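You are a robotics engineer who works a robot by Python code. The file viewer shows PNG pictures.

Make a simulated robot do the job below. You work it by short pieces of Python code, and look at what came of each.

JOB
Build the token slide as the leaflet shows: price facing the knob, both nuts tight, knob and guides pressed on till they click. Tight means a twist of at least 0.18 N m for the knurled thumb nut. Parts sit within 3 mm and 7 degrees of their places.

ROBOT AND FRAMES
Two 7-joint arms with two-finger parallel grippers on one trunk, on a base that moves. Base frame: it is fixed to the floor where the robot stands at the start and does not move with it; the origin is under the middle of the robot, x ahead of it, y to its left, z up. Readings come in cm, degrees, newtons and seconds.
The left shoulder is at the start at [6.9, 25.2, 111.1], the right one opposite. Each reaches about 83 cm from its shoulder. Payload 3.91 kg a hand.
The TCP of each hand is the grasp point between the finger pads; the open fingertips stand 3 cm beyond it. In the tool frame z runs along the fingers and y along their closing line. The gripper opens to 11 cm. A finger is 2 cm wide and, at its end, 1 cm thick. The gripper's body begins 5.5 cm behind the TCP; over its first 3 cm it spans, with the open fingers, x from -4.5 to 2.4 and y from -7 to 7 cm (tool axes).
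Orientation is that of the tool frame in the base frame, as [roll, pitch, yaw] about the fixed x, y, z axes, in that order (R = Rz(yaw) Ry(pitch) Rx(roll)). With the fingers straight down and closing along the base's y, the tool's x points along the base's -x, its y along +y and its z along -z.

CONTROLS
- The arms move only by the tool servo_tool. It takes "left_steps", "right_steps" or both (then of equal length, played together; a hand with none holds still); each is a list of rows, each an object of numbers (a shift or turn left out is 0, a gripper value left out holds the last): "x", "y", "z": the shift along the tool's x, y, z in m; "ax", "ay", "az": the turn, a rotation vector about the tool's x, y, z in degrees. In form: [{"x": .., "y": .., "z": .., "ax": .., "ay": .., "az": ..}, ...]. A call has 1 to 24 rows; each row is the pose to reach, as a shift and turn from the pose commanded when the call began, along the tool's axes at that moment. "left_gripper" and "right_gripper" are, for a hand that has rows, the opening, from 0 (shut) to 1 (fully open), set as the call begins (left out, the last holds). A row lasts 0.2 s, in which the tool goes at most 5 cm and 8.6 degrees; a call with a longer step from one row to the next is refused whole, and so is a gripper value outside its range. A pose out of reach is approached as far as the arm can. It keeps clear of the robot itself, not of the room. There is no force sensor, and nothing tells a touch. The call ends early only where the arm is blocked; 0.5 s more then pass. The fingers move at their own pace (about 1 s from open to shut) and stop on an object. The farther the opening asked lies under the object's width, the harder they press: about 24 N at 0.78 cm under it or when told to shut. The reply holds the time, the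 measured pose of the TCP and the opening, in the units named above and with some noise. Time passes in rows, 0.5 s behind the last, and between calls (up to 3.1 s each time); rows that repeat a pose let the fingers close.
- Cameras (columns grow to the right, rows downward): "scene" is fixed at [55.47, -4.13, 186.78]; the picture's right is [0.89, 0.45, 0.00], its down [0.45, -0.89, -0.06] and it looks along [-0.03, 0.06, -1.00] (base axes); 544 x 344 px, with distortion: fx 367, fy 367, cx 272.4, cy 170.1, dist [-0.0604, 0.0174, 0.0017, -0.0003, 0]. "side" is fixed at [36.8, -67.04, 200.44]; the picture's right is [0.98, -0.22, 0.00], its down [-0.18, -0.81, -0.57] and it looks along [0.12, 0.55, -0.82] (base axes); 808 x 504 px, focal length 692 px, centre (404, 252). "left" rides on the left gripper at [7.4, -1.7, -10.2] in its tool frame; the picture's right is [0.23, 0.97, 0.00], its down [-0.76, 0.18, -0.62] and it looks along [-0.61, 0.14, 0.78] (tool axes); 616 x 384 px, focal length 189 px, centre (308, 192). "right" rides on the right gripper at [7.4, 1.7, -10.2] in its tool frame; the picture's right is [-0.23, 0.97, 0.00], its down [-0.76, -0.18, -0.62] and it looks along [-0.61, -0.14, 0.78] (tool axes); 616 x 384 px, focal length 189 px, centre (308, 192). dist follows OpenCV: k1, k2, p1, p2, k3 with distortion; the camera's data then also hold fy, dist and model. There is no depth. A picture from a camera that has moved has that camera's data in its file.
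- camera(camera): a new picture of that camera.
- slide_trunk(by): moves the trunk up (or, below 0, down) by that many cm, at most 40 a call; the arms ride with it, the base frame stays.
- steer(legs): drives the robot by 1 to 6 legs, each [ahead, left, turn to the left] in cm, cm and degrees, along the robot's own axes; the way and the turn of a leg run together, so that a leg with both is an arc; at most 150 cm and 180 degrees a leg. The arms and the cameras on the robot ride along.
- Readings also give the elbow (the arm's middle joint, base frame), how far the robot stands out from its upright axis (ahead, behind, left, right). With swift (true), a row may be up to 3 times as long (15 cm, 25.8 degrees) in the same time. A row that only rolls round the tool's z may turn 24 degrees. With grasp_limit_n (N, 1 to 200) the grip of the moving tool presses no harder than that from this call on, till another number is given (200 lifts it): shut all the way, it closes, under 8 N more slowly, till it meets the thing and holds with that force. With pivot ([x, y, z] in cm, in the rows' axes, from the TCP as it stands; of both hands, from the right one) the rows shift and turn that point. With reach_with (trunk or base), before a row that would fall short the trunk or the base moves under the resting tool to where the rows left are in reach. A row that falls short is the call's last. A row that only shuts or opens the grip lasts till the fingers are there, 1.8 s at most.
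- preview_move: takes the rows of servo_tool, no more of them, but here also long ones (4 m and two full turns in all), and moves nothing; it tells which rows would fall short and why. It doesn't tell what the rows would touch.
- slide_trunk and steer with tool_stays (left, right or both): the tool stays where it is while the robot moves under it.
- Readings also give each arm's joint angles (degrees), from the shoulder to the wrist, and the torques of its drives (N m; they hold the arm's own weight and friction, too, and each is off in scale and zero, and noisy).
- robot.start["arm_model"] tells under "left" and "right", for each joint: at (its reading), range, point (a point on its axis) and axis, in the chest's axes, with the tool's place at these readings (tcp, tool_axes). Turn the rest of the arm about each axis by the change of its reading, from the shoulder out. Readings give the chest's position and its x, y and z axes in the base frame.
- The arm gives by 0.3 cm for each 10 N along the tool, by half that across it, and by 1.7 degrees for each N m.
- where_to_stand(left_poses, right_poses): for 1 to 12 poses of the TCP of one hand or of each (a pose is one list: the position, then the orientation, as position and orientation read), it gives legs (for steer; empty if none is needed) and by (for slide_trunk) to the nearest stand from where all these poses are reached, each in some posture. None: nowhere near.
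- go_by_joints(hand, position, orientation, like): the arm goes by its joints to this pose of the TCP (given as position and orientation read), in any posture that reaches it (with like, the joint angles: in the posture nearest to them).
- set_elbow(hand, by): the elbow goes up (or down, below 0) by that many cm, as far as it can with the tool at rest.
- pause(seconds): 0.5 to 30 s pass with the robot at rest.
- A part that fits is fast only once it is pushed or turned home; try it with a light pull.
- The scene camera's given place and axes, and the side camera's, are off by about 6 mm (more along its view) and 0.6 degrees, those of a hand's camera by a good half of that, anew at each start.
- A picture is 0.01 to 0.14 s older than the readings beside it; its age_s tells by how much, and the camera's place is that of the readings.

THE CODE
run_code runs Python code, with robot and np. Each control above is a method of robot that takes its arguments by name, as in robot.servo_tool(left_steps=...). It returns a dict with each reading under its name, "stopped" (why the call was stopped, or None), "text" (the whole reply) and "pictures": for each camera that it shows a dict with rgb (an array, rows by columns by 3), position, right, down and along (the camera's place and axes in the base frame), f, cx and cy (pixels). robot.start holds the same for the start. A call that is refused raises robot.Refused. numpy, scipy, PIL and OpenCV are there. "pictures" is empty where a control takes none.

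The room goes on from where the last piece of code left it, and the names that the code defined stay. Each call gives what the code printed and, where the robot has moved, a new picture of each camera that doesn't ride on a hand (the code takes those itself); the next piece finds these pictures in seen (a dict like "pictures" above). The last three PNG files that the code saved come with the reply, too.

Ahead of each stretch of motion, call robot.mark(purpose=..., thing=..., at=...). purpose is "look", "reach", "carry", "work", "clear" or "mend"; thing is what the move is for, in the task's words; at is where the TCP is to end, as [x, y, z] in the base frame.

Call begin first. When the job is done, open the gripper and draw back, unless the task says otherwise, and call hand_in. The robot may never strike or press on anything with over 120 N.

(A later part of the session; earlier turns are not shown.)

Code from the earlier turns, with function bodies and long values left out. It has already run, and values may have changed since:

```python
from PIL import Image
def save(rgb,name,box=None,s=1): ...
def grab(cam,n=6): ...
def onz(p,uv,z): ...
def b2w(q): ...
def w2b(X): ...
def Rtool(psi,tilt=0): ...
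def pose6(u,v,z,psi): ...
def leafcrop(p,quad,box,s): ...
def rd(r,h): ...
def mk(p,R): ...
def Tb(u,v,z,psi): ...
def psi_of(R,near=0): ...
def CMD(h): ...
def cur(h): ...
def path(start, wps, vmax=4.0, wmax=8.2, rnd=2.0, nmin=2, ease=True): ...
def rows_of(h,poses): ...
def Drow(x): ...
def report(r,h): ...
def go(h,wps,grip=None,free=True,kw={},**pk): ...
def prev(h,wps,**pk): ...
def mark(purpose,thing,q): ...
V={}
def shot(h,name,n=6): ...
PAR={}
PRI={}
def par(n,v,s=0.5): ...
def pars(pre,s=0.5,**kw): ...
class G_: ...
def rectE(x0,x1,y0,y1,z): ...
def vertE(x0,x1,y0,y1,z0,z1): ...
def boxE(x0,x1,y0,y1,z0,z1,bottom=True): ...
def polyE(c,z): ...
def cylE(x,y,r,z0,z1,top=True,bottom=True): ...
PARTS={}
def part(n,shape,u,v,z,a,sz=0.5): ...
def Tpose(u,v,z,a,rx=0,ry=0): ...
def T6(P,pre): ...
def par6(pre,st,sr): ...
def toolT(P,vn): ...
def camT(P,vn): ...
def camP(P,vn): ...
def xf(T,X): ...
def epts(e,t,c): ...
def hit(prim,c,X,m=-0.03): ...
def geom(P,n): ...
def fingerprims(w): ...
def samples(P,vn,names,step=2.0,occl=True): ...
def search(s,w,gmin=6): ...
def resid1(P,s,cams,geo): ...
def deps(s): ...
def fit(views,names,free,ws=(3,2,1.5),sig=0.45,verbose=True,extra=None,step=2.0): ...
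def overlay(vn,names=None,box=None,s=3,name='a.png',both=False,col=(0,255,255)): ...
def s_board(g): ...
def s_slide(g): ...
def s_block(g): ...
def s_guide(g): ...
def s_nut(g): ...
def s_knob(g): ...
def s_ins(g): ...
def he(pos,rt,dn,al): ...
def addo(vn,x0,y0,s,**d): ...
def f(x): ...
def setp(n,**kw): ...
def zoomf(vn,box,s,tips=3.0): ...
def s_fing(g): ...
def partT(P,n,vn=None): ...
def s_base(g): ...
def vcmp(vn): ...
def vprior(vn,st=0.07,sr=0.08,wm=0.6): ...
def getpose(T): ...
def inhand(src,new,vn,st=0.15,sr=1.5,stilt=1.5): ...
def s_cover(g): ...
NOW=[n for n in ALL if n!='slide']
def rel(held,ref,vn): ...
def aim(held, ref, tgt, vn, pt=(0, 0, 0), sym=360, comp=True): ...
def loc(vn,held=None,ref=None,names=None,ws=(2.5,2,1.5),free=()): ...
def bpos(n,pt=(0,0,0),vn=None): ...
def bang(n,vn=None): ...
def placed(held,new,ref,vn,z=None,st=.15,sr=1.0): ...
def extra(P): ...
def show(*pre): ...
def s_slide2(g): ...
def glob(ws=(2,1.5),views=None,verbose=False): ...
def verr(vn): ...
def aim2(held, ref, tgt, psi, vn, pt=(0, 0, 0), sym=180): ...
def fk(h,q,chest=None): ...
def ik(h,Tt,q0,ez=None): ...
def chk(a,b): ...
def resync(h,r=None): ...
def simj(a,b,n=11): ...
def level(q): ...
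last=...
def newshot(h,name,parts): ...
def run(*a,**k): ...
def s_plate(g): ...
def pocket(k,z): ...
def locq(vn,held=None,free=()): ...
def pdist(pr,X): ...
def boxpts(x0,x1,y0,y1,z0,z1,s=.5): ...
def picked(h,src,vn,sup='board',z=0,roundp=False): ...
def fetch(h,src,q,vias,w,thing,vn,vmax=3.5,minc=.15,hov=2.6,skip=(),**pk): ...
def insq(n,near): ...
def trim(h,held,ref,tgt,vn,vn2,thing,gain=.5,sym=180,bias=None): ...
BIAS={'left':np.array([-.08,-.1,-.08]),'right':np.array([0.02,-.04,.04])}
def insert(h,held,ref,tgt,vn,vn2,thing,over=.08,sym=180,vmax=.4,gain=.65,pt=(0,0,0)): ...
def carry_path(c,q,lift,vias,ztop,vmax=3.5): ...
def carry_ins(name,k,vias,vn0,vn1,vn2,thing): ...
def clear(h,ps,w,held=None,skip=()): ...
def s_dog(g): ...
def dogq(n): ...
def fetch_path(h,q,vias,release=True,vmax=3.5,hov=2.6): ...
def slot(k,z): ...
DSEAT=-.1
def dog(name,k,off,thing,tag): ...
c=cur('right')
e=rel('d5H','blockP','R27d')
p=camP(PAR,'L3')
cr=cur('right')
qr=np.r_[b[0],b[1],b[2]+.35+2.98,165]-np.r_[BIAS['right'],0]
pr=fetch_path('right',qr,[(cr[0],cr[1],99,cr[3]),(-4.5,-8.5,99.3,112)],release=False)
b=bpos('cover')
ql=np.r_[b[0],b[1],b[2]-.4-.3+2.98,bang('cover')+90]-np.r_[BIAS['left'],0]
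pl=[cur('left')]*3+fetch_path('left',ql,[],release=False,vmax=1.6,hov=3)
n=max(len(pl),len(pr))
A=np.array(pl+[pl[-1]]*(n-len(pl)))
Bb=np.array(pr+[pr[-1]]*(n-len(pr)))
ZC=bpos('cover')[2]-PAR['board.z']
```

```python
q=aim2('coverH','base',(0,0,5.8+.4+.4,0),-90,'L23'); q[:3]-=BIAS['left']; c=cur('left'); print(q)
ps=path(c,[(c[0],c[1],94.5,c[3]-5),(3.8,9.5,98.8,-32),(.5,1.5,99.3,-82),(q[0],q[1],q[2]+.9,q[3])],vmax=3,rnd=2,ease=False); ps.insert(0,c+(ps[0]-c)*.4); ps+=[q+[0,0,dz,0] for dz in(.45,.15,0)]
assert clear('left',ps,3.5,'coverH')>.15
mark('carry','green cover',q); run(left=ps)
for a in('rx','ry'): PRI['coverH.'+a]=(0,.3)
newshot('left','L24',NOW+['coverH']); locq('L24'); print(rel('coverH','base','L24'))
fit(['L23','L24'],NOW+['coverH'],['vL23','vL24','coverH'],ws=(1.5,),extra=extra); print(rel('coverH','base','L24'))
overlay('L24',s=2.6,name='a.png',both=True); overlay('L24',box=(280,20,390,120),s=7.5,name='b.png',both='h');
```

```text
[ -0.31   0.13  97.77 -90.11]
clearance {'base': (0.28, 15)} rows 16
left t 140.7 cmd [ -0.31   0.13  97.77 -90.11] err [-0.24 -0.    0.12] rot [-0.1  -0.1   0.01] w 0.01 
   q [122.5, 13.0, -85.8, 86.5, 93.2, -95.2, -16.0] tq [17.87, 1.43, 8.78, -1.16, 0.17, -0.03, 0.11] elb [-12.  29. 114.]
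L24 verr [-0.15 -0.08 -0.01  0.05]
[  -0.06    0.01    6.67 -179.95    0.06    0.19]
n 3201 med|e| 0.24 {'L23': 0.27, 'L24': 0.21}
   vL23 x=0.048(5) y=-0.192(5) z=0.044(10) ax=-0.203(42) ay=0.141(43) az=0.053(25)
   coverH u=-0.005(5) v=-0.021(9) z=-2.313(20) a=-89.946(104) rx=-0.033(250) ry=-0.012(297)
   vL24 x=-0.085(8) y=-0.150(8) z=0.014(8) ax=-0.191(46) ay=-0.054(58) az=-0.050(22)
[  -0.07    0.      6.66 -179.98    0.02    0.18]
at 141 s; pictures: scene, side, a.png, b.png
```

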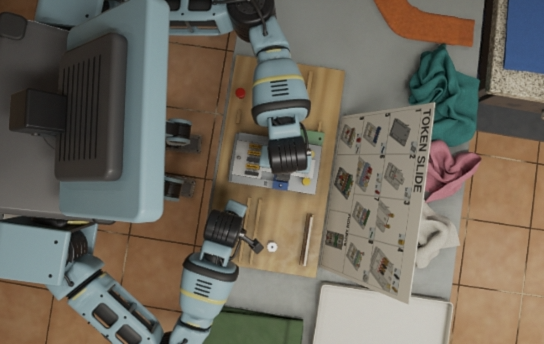

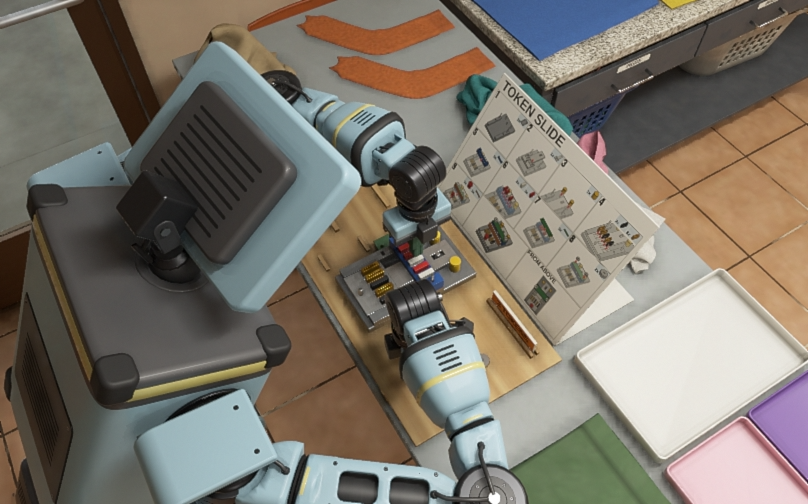

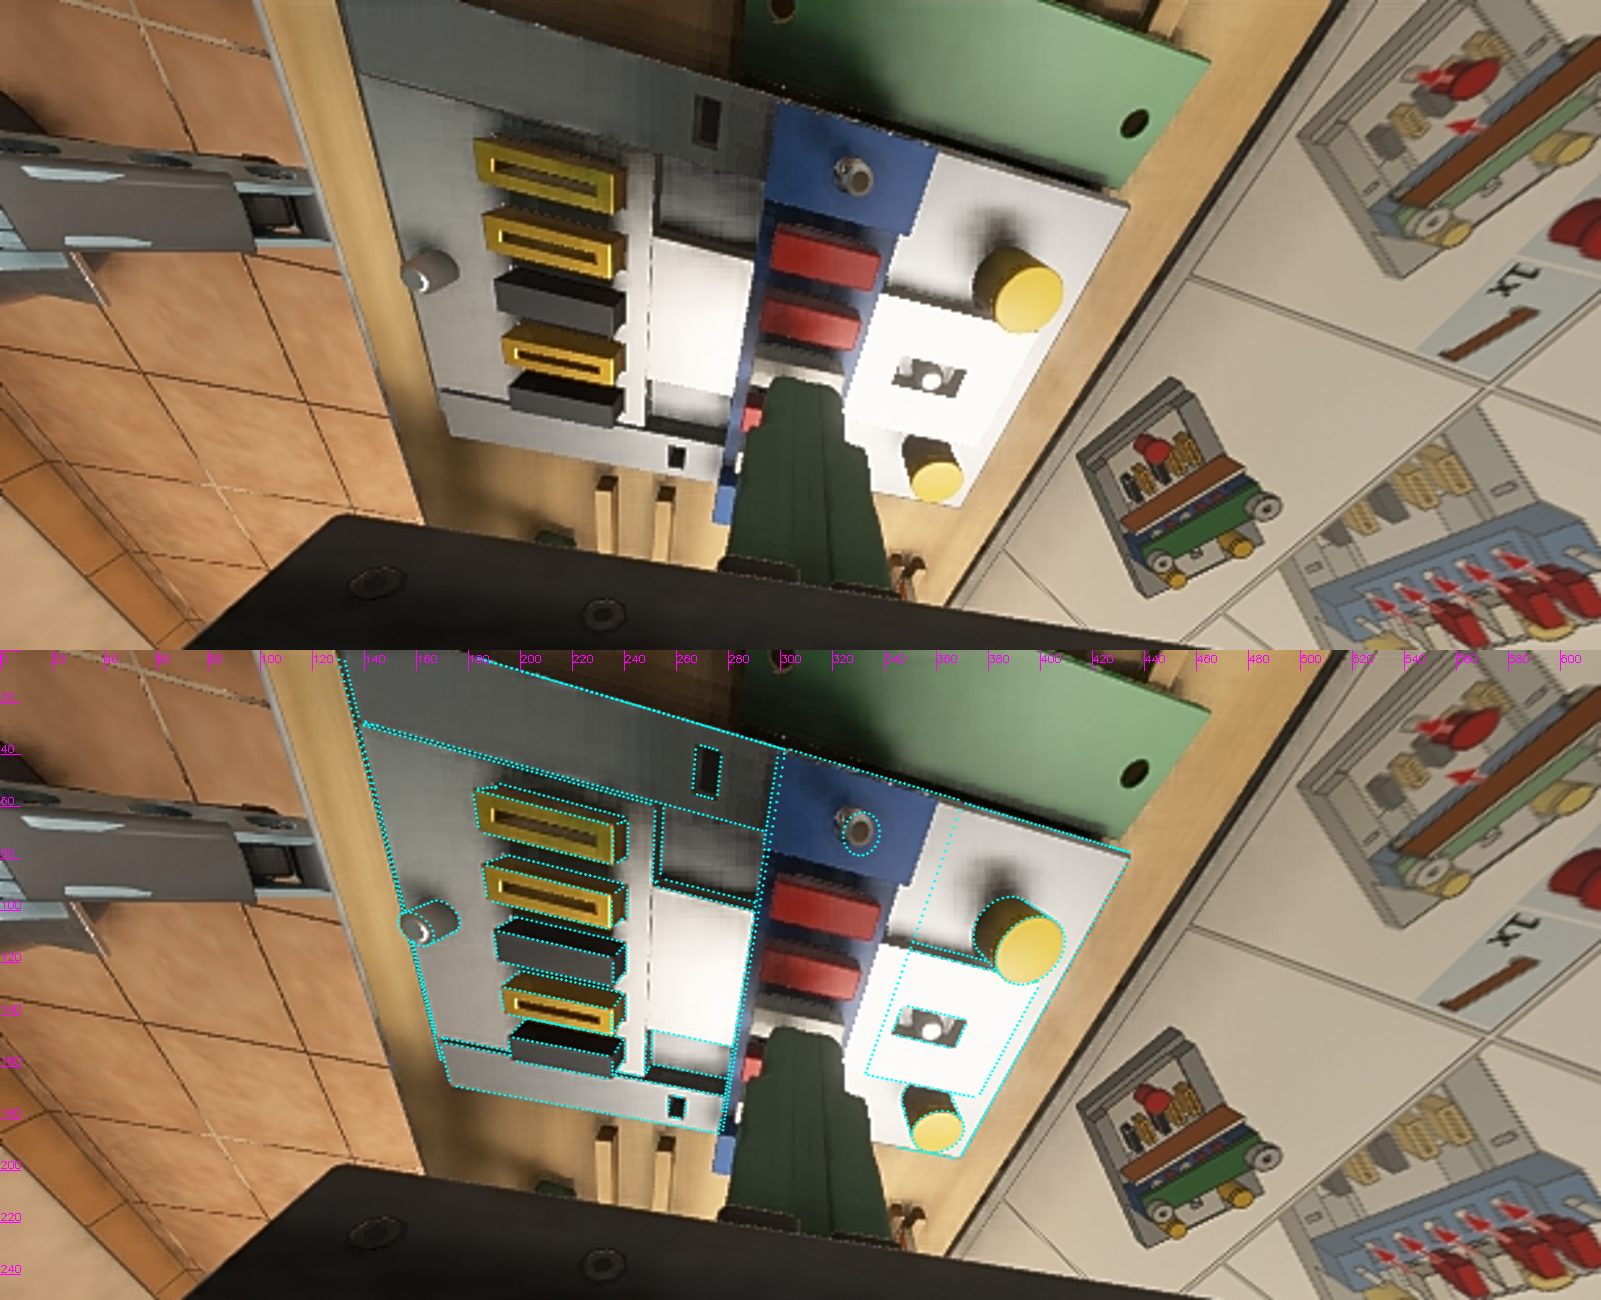

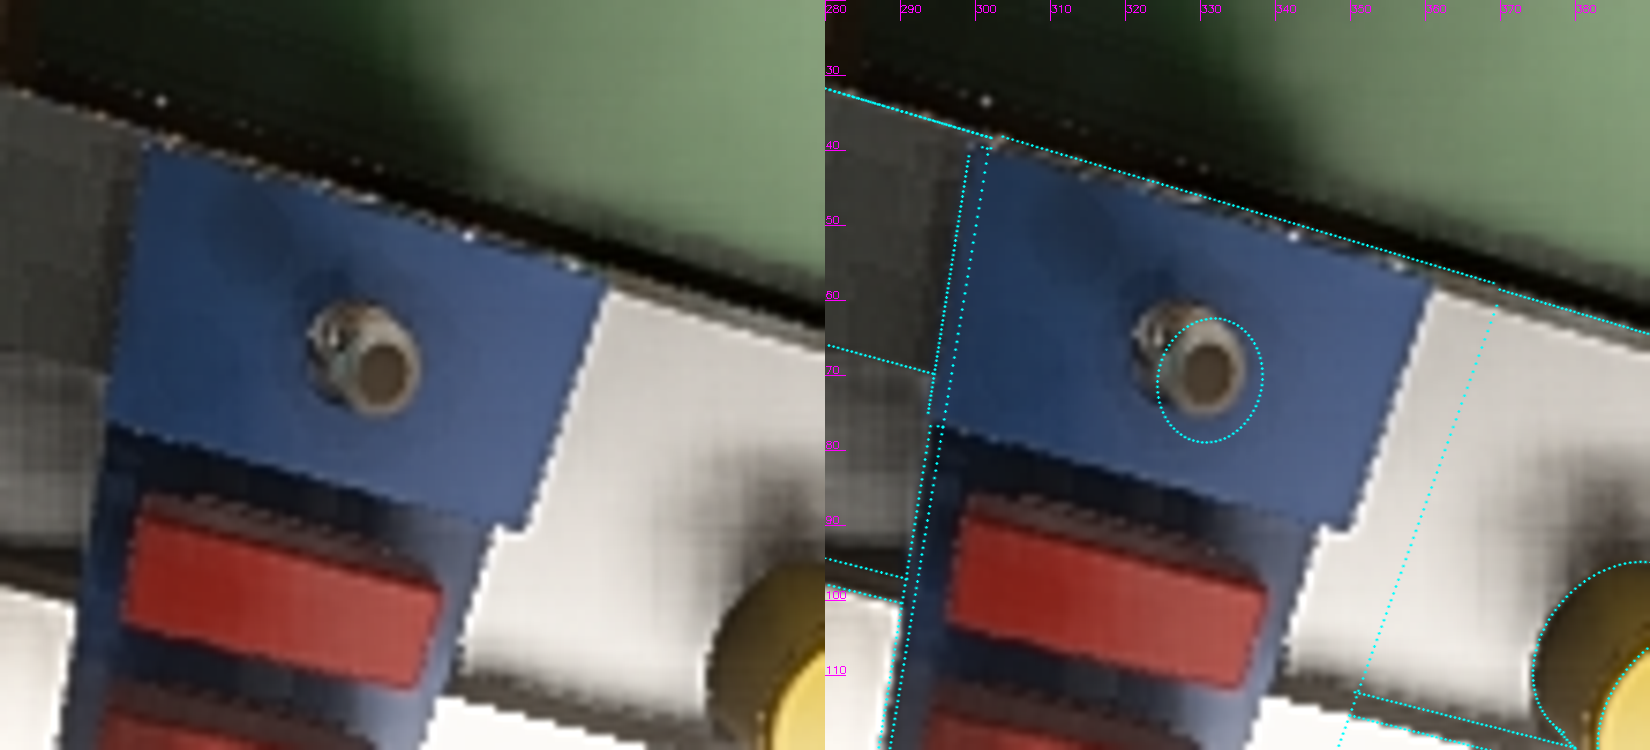

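```python
V['L24']['parts'].remove('coverH'); locq('L24',free=['d1P','d2P','d3P','d4P','blockP','slideP']); show('slideP','blockP','d1P','d2P','d3P','d4P')
S2=grab('side',10); T2=grab('scene',10)
p=camP(PAR,'L24')
for z in (87.3,87.7,88.1):
    print(z,[w2b(onz(p,np.array(x)/2.6,z))[:2].round(2) for x in [(782,8),(1134,123),(1211,61),(1120,191)]])
a=np.array(Image.fromarray((255*(p['rgb']/255.)**.6).astype(np.uint8)).crop((260,0,500,100)).resize((1440,600),Image.BICUBIC)); save(a,'a.png')
save(S2['rgb'],'b.png',(340,190,480,310),9); save(T2['rgb'],'c.png',(230,100,350,200),9)
```

```text
L24 verr [-0.14 -0.08 -0.03  0.04]
slideP {'u': 5.009, 'v': -0.06, 'z': 1.175, 'a': -0.168}
blockP {'u': -0.082, 'v': 0.001, 'z': 3.983, 'a': 0.028}
d1P {'u': -0.021, 'v': -1.838, 'z': -0.093, 'a': -0.113}
d2P {'u': -0.041, 'v': 3.517, 'z': -0.017, 'a': -0.282}
d3P {'u': -0.021, 'v': 1.716, 'z': -0.082, 'a': -0.328}
d4P {'u': 0.028, 'v': -0.119, 'z': -0.218, 'a': 0.249}
87.3 [array([-2.95,  8.69]), array([8.66, 8.68]), array([ 9.98, 10.52]), array([9.38, 6.92])]
87.7 [array([-2.93,  8.65]), array([8.44, 8.64]), array([ 9.74, 10.44]), array([9.15, 6.92])]
88.1 [array([-2.91,  8.62]), array([8.23, 8.6 ]), array([ 9.5 , 10.36]), array([8.93, 6.91])]
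at 141 s; pictures: a.png, b.png, c.png
```

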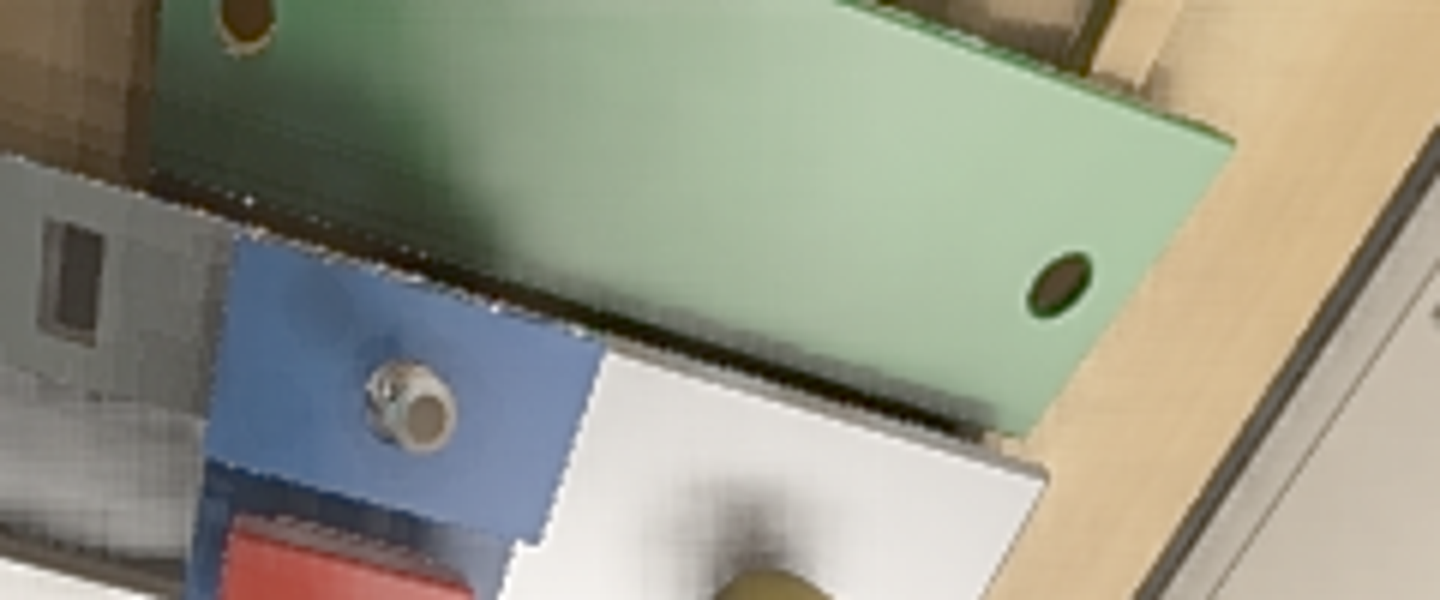

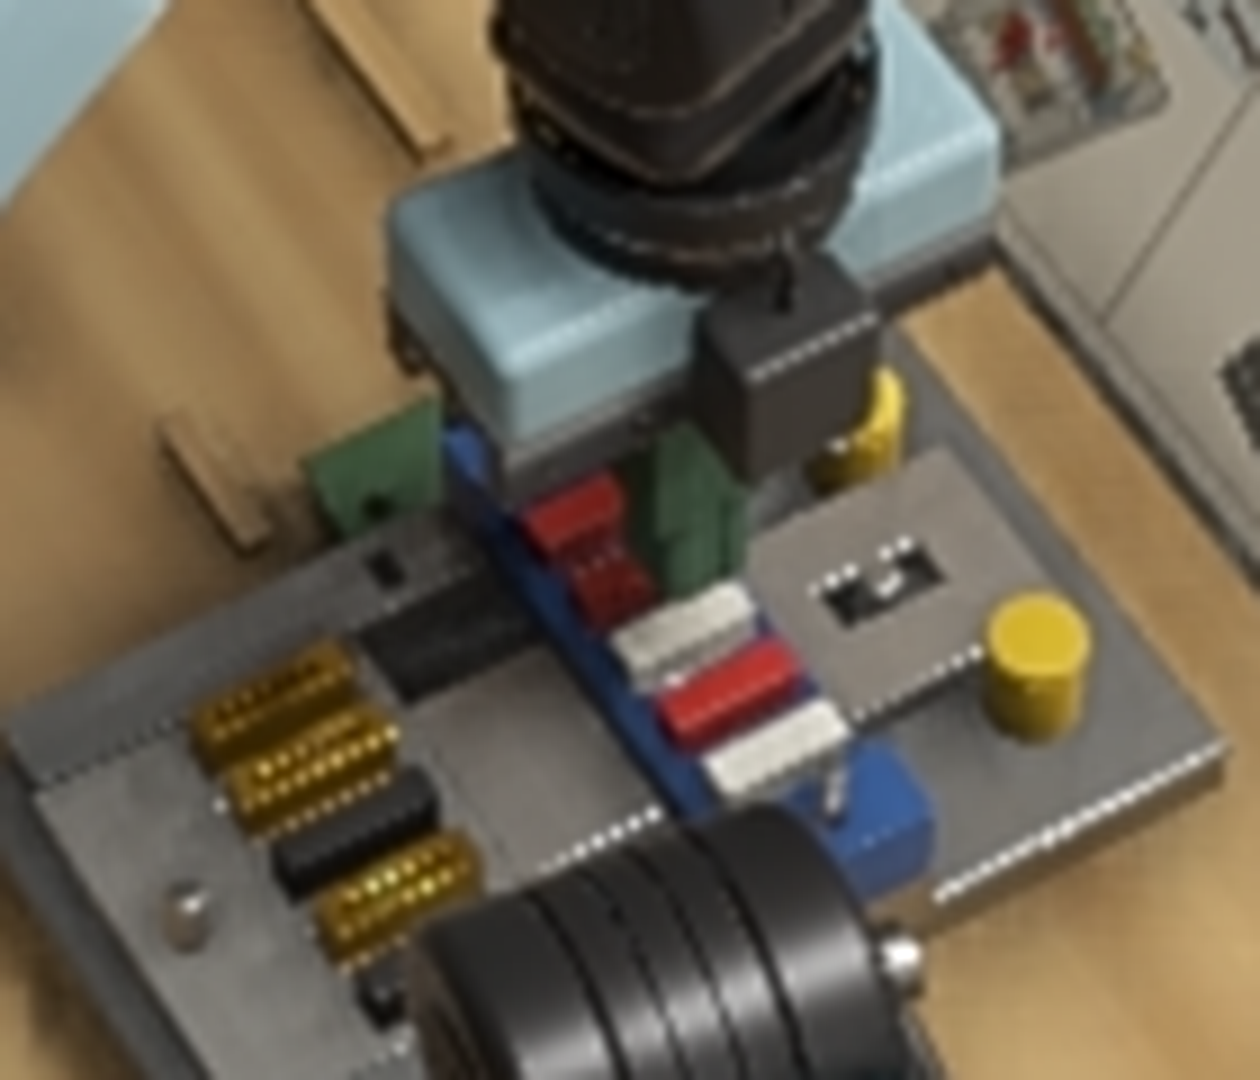

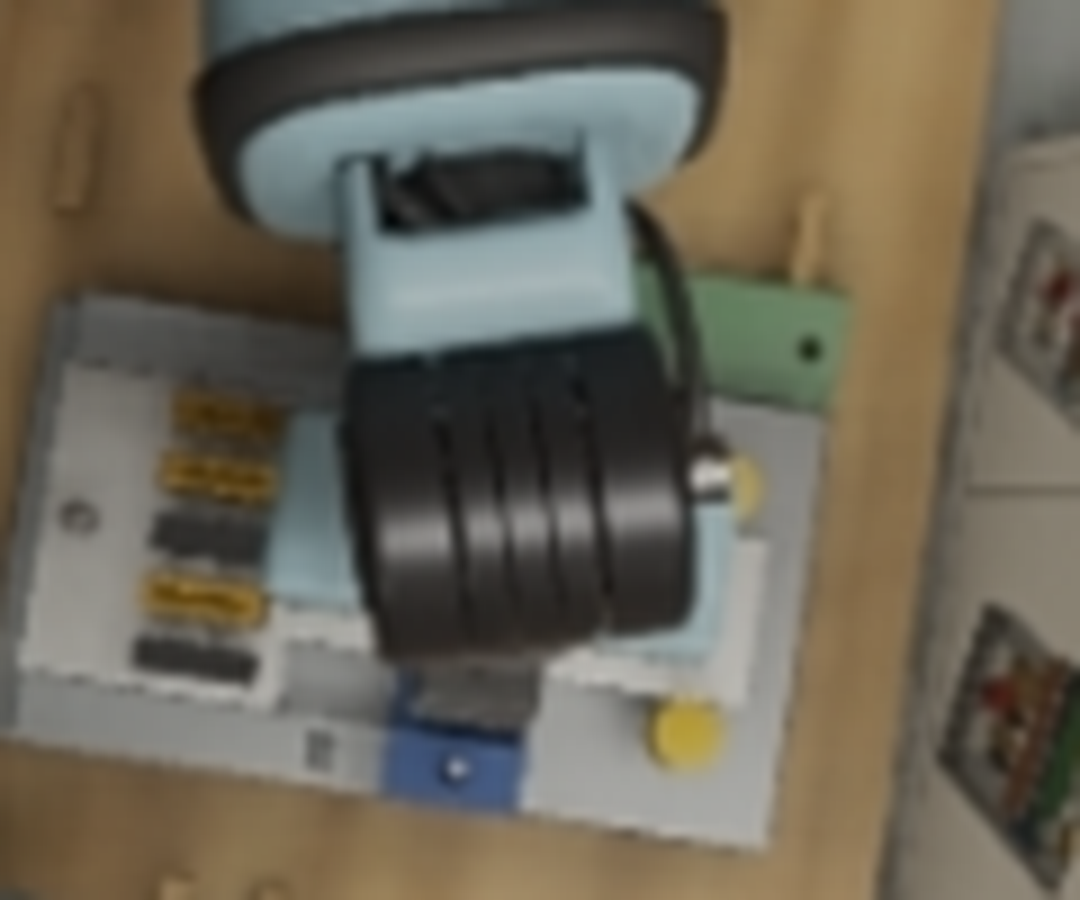

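```python
PARTS['cov2']=dict(shape='Cover',on=None); pars('cov2',.5,u=2.8,v=8.65,z=87.75); par('cov2.a',-90,2); par('cov2.rx',0,1); par('cov2.ry',12,6); NOW.append('cov2')
V['L24']['parts'].append('cov2'); fit(['L24'],['cov2'],['cov2'],ws=(4,3,2,1.5))
c=cur('left'); q=np.array([4.85,8.35,93.3,0.])
ps=path(c,[(4.3,3.5,98.3,-45),(q[0],q[1],96,-5),q],vmax=3,rnd=2)
assert clear('left',ps,0.0)>.3
mark('mend','green cover',q); run(left=ps)
newshot('left','L25',NOW); locq('L25'); fit(['L24','L25'],['cov2'],['cov2'],ws=(3,2,1.5))
print([bpos('cov2',(x,y,0)) for x in(-1.78,1.78) for y in(-6.67,6.67)])
overlay('L25',box=(100,0,500,230),s=4,name='a.png',both=True);
```

```text
n 155 med|e| 0.14 {'L24': 0.14}
   cov2 u=2.750(27) v=8.641(13) z=87.742(85) a=-90.355(153) rx=0.469(845) ry=21.440(1129)
clearance {} rows 13
left t 143.8 cmd [ 4.85  8.35 93.3   0.  ] err [-0.04  0.01 -0.15] rot [0.1 0.  0.2] w 0.01 
   q [121.3, 22.0, -90.6, 82.7, 92.0, -90.4, 61.0] tq [18.41, 0.31, 8.39, -1.03, 0.2, -0.04, 0.03] elb [-13.  34. 112.]
L25 verr [-0.06 -0.02 -0.01  0.2 ]
n 307 med|e| 0.14 {'L24': 0.13, 'L25': 0.18}
   cov2 u=2.753(14) v=8.641(8) z=87.754(42) a=-90.366(78) rx=0.285(581) ry=21.662(782)
[array([-3.91, 10.34, 88.38]), array([ 9.43, 10.25, 88.44]), array([-3.93,  7.04, 87.06]), array([ 9.41,  6.94, 87.13])]
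at 144 s; pictures: scene, side, a.png
```

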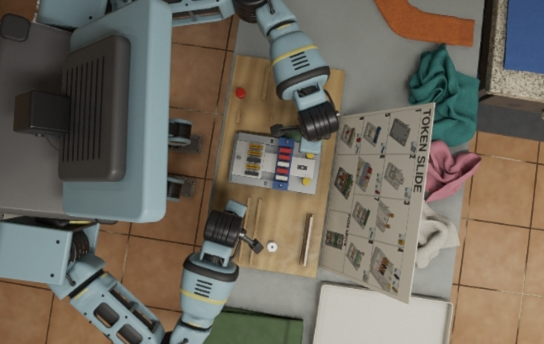

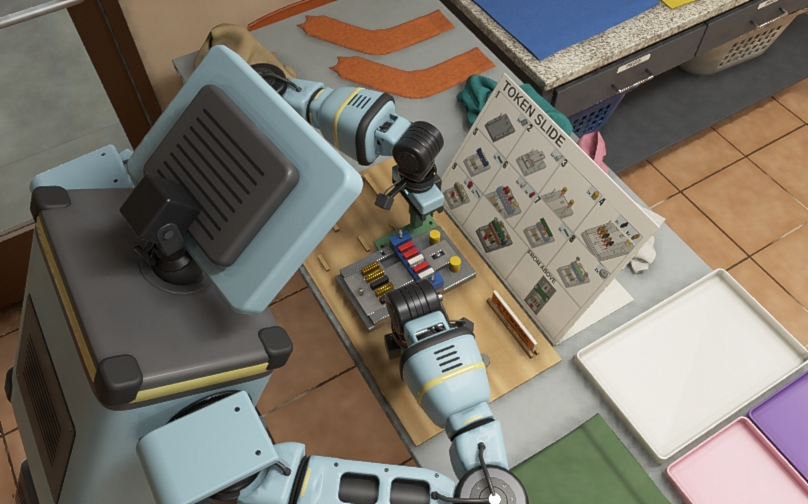

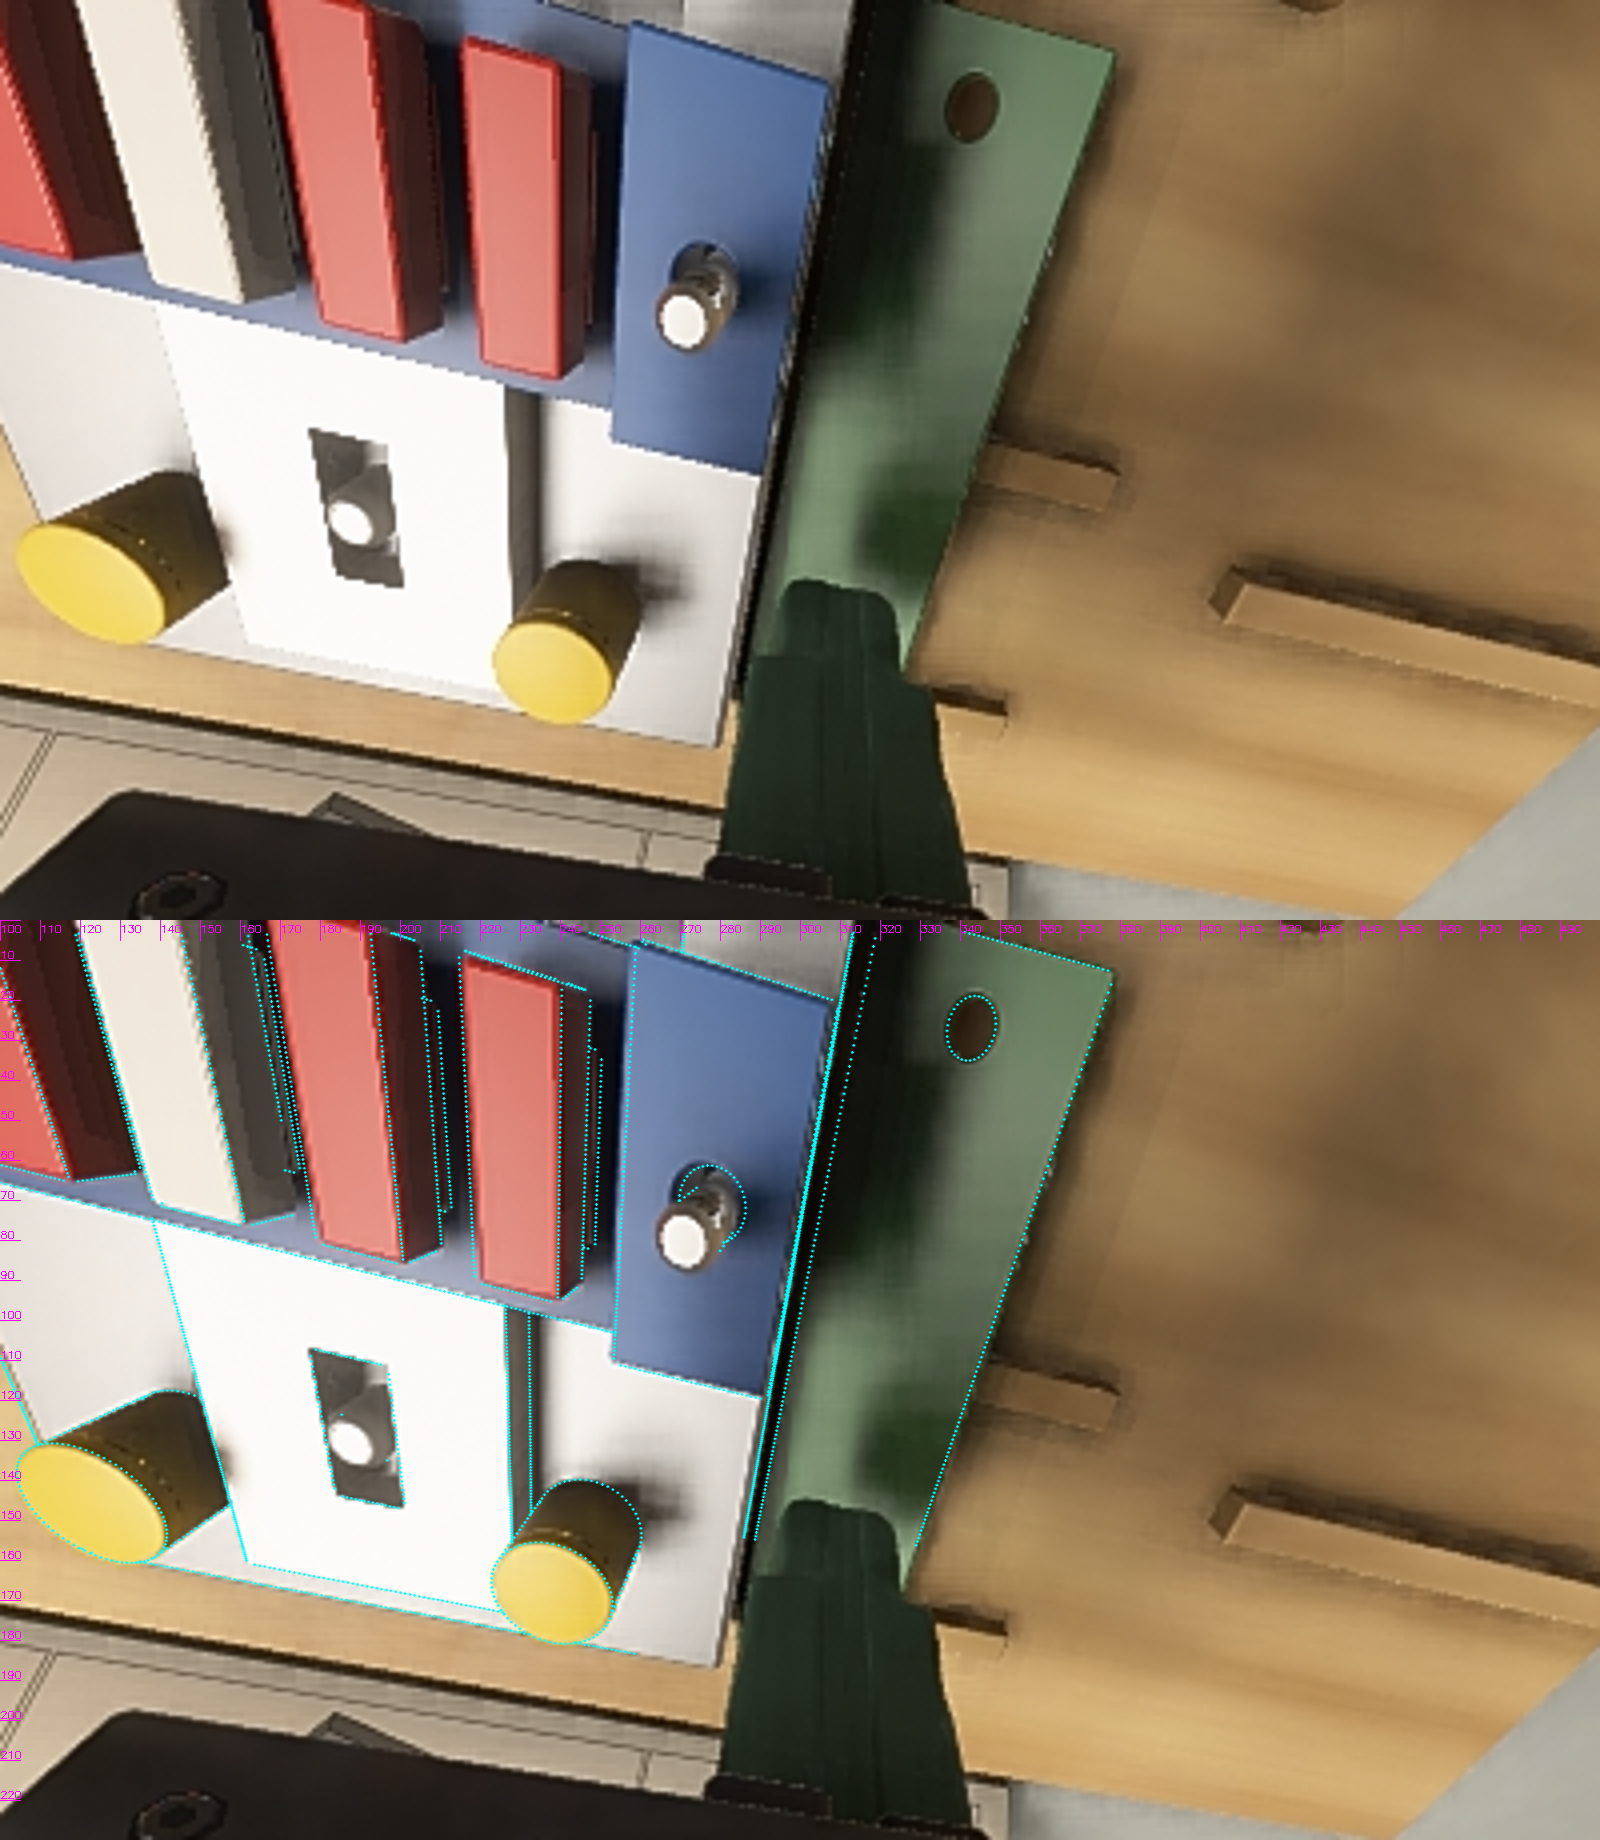

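```python
import inspect
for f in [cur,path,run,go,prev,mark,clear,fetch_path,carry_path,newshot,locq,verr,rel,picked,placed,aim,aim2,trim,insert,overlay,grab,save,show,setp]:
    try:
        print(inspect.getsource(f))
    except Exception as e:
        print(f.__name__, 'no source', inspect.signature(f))
print(NOW)
print(cur('left'),cur('right'))
```

```text
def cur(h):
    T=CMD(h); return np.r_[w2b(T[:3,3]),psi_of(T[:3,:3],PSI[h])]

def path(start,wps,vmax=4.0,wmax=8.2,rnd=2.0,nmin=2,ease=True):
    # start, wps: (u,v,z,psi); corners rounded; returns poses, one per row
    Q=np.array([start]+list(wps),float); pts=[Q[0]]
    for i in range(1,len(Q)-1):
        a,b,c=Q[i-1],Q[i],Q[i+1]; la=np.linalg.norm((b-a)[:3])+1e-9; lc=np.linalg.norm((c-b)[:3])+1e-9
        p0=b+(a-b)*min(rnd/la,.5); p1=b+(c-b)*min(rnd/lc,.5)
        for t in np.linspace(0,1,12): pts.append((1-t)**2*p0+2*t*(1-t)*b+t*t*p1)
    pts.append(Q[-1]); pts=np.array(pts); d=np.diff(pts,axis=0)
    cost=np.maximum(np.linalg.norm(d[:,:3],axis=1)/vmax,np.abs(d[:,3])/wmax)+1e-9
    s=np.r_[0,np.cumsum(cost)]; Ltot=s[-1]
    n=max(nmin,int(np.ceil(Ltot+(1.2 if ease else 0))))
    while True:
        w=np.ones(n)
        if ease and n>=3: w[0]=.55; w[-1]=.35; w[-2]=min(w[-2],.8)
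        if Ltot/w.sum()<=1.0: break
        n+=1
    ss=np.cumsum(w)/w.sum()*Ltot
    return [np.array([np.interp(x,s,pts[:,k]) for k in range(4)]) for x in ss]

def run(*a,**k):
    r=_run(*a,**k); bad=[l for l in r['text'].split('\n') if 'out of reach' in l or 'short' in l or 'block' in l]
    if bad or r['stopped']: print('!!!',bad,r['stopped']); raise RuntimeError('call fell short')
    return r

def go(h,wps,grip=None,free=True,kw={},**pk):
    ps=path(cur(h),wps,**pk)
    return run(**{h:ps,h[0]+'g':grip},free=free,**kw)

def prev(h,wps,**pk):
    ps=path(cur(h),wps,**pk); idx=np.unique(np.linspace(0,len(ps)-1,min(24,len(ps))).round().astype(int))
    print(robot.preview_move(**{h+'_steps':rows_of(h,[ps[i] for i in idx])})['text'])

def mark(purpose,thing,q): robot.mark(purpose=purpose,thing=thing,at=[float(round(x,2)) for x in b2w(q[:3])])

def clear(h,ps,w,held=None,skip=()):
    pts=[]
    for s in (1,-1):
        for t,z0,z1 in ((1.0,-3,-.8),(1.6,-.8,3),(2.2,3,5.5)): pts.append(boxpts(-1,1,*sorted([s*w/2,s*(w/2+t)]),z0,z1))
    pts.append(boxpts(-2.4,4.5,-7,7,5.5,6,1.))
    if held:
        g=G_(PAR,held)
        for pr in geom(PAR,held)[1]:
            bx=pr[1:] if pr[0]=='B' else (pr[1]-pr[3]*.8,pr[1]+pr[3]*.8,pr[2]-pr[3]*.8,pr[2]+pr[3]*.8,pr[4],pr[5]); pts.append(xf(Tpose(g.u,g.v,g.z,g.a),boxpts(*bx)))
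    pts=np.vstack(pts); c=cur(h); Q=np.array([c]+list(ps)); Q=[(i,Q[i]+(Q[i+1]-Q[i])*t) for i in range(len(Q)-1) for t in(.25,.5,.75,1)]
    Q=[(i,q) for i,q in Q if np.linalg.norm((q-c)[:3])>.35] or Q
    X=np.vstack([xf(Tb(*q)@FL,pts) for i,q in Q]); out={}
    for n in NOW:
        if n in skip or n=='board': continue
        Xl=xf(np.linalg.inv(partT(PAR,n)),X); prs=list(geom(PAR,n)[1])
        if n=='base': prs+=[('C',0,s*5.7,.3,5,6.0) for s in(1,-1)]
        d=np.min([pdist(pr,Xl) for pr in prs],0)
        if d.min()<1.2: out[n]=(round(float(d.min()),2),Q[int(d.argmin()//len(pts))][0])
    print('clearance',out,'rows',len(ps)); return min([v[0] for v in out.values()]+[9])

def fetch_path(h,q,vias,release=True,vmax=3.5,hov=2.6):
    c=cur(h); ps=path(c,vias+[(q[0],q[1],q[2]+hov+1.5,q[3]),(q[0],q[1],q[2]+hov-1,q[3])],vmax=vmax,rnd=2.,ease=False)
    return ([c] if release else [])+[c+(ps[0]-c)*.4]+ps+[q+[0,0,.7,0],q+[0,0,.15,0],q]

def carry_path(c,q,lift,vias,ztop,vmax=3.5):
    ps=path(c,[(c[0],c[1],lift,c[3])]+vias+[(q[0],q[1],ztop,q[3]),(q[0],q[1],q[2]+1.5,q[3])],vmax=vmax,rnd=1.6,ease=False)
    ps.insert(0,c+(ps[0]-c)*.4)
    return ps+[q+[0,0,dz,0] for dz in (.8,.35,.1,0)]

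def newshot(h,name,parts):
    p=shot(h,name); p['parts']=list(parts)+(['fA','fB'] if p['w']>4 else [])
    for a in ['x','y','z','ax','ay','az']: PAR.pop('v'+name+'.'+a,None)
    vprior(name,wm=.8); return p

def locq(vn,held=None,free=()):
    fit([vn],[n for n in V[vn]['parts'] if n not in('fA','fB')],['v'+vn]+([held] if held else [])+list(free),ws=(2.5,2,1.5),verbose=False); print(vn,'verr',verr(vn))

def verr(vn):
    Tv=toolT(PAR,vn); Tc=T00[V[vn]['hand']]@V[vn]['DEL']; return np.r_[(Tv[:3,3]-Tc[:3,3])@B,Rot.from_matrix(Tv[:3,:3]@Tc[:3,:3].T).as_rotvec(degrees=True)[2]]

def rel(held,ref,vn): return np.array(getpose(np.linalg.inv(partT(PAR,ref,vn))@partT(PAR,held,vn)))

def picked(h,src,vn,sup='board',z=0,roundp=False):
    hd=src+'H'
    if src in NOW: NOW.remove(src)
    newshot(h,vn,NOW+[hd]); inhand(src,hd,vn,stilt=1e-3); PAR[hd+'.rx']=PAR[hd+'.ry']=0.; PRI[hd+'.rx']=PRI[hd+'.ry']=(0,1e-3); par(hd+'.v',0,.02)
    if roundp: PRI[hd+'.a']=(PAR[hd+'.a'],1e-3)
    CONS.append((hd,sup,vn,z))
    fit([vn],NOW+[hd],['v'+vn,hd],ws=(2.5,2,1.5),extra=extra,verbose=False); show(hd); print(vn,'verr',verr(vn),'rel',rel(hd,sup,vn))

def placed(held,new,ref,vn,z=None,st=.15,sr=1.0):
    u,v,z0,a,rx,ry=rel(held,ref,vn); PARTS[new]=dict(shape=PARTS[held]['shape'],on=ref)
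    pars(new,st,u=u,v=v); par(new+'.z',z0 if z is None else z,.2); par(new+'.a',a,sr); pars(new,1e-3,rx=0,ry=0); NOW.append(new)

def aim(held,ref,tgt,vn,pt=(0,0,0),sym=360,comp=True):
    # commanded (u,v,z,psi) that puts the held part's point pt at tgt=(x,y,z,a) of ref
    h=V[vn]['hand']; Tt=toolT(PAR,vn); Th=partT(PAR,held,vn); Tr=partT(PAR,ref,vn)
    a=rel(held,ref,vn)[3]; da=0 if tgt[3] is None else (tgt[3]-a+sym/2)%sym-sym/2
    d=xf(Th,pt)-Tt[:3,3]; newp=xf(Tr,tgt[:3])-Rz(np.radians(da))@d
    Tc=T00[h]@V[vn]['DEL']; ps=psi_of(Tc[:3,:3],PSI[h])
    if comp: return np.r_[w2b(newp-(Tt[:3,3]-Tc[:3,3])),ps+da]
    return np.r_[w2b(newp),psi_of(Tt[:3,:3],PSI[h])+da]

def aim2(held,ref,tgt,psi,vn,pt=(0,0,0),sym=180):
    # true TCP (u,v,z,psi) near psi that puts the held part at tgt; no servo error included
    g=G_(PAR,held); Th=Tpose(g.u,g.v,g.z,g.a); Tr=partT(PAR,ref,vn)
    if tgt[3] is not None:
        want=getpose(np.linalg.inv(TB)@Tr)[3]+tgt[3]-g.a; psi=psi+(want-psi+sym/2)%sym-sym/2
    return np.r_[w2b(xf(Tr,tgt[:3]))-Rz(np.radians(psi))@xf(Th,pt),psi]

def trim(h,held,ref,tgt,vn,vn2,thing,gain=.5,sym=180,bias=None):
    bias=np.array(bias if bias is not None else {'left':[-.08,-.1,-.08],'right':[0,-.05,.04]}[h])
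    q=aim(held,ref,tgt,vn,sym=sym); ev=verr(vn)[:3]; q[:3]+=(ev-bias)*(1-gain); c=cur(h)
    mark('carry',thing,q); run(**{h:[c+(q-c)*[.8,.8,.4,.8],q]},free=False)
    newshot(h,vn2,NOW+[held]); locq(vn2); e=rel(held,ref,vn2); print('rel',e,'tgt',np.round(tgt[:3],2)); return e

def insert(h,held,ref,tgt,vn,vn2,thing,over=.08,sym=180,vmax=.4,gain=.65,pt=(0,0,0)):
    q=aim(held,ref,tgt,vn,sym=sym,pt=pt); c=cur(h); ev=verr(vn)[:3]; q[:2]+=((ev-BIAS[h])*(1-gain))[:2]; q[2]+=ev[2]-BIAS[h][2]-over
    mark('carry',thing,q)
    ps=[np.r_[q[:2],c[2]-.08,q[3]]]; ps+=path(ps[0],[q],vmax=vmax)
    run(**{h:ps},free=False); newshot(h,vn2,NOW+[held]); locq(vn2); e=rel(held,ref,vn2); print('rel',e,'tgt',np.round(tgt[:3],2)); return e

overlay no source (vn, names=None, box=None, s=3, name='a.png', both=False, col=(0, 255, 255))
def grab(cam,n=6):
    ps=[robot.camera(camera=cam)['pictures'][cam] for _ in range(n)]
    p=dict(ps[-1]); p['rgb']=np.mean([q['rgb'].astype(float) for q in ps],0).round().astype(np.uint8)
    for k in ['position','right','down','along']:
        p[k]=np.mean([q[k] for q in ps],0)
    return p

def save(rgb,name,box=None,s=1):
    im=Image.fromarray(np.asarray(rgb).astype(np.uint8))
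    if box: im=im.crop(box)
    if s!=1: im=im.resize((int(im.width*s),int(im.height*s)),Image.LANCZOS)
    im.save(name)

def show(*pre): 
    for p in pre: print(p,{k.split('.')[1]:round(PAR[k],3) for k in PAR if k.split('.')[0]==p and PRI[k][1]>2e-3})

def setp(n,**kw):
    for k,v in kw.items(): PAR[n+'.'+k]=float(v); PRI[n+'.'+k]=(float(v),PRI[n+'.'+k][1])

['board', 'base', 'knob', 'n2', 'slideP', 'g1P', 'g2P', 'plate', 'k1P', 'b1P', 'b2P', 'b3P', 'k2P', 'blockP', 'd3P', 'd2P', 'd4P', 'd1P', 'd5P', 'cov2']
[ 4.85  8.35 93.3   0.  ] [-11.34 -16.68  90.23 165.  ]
at 144 s; pictures: none, as the robot has not moved
```

```python
pL=grab('left',4); save(pL['rgb'],'a.png',s=2)
pS=grab('scene',4); save(pS['rgb'],'b.png',s=2)
pD=grab('side',4); save(pD['rgb'],'c.png',box=(250,100,650,400),s=3)
```

```text
at 144 s; pictures: a.png, b.png, c.png
```

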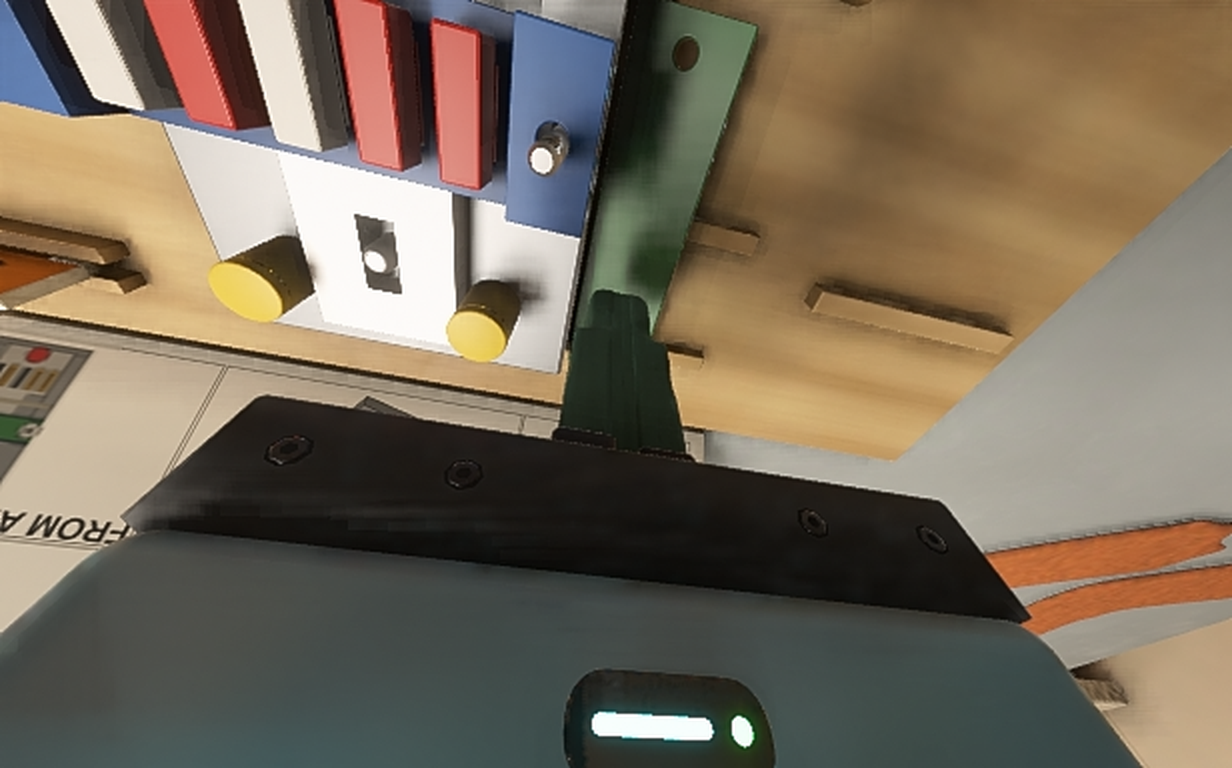

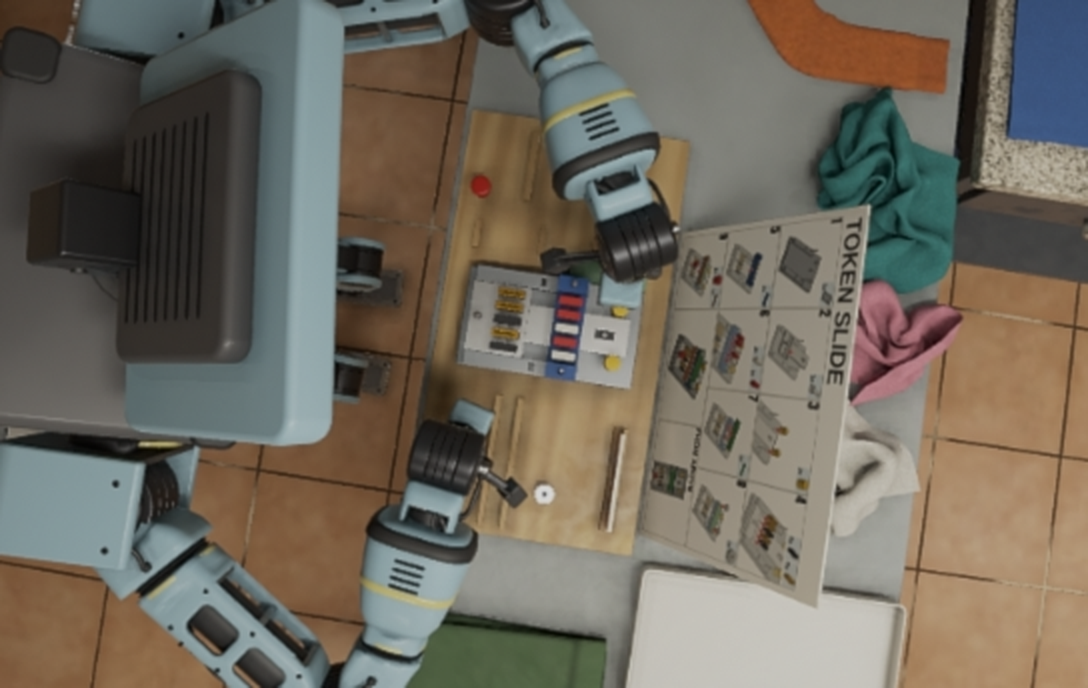

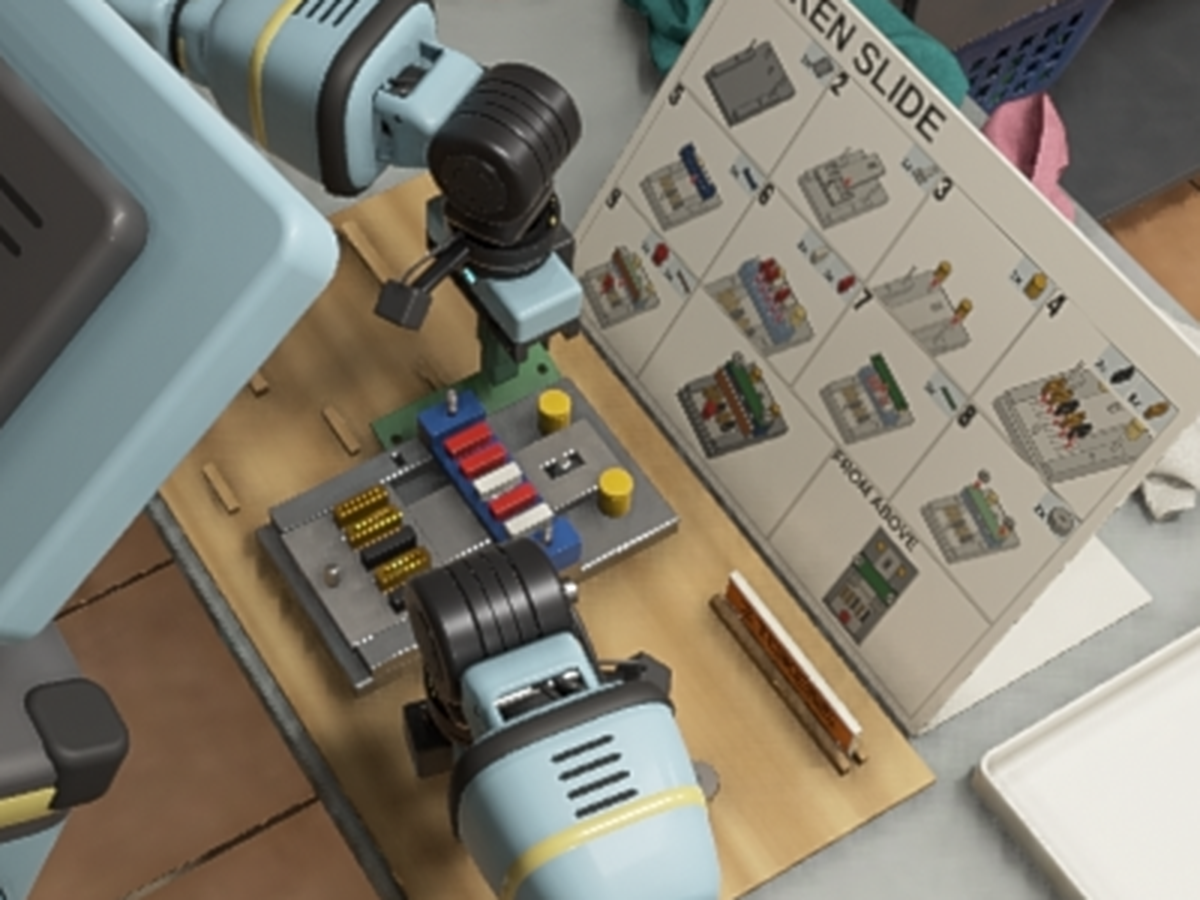

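```python
c=cur('left'); b=np.r_[BIAS['left'],0]
q0=np.array([4.3,8.35,90.75,0])-b
ps=[c+(q0-c)*[.8,.8,.4,0],q0+[0,0,.7,0],q0+[0,0,.2,0],q0]
q1=q0+[1.9,2.7,.13,0]
ps+=[q0+[0.1,.25,.04,0],q0+[0.35,.7,.1,0],q0+[.8,1.35,.13,0],q0+[1.3,2.0,.13,0],q0+[1.75,2.5,.13,0],q1]
clear('left',ps,0,skip=('cov2',))
print(last['text'])
show('cov2')
```

```text
clearance {'base': (0.74, 1)} rows 10
t: 143.8
left_position: [56.93, 13.35, 93.15]
left_orientation: [179.9, 0.0, -161.4]
left_gripper_width: 0.01
left_joint angles: [121.3, 22.0, -90.6, 82.7, 92.0, -90.4, 61.0]
left_joint torques: [18.41, 0.31, 8.39, -1.03, 0.2, -0.04, 0.03]
left_elbow: [31.99, 31.81, 112.06]
right_position: [49.45, -15.58, 90.15]
right_orientation: [179.9, 0.1, 3.5]
right_gripper_width: 2.55
right_joint angles: [111.4, 42.4, -84.3, 125.1, 85.6, -93.7, -83.0]
right_joint torques: [18.96, -0.44, 9.06, 0.94, -0.2, -0.12, -0.05]
right_elbow: [52.21, -46.2, 107.47]
left joints allow a turn about the tool's z of: [230.0, -110.0]
trunk travel left (down, up): [-37.5, 13.9]
robot x, y, heading: [6.21, -13.19, 18.4]
stands out: [61.6, 30.0, 41.5, 52.0]
chest position: [11.19, -11.9, 111.72]
chest axes: [[0.829, 0.2737, -0.4878], [-0.3135, 0.9496, 0.0], [0.4632, 0.1529, 0.873]]
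cov2 {'u': 2.753, 'v': 8.641, 'z': 87.754, 'a': -90.366, 'rx': 0.285, 'ry': 21.662}
at 144 s; pictures: none, as the robot has not moved
```

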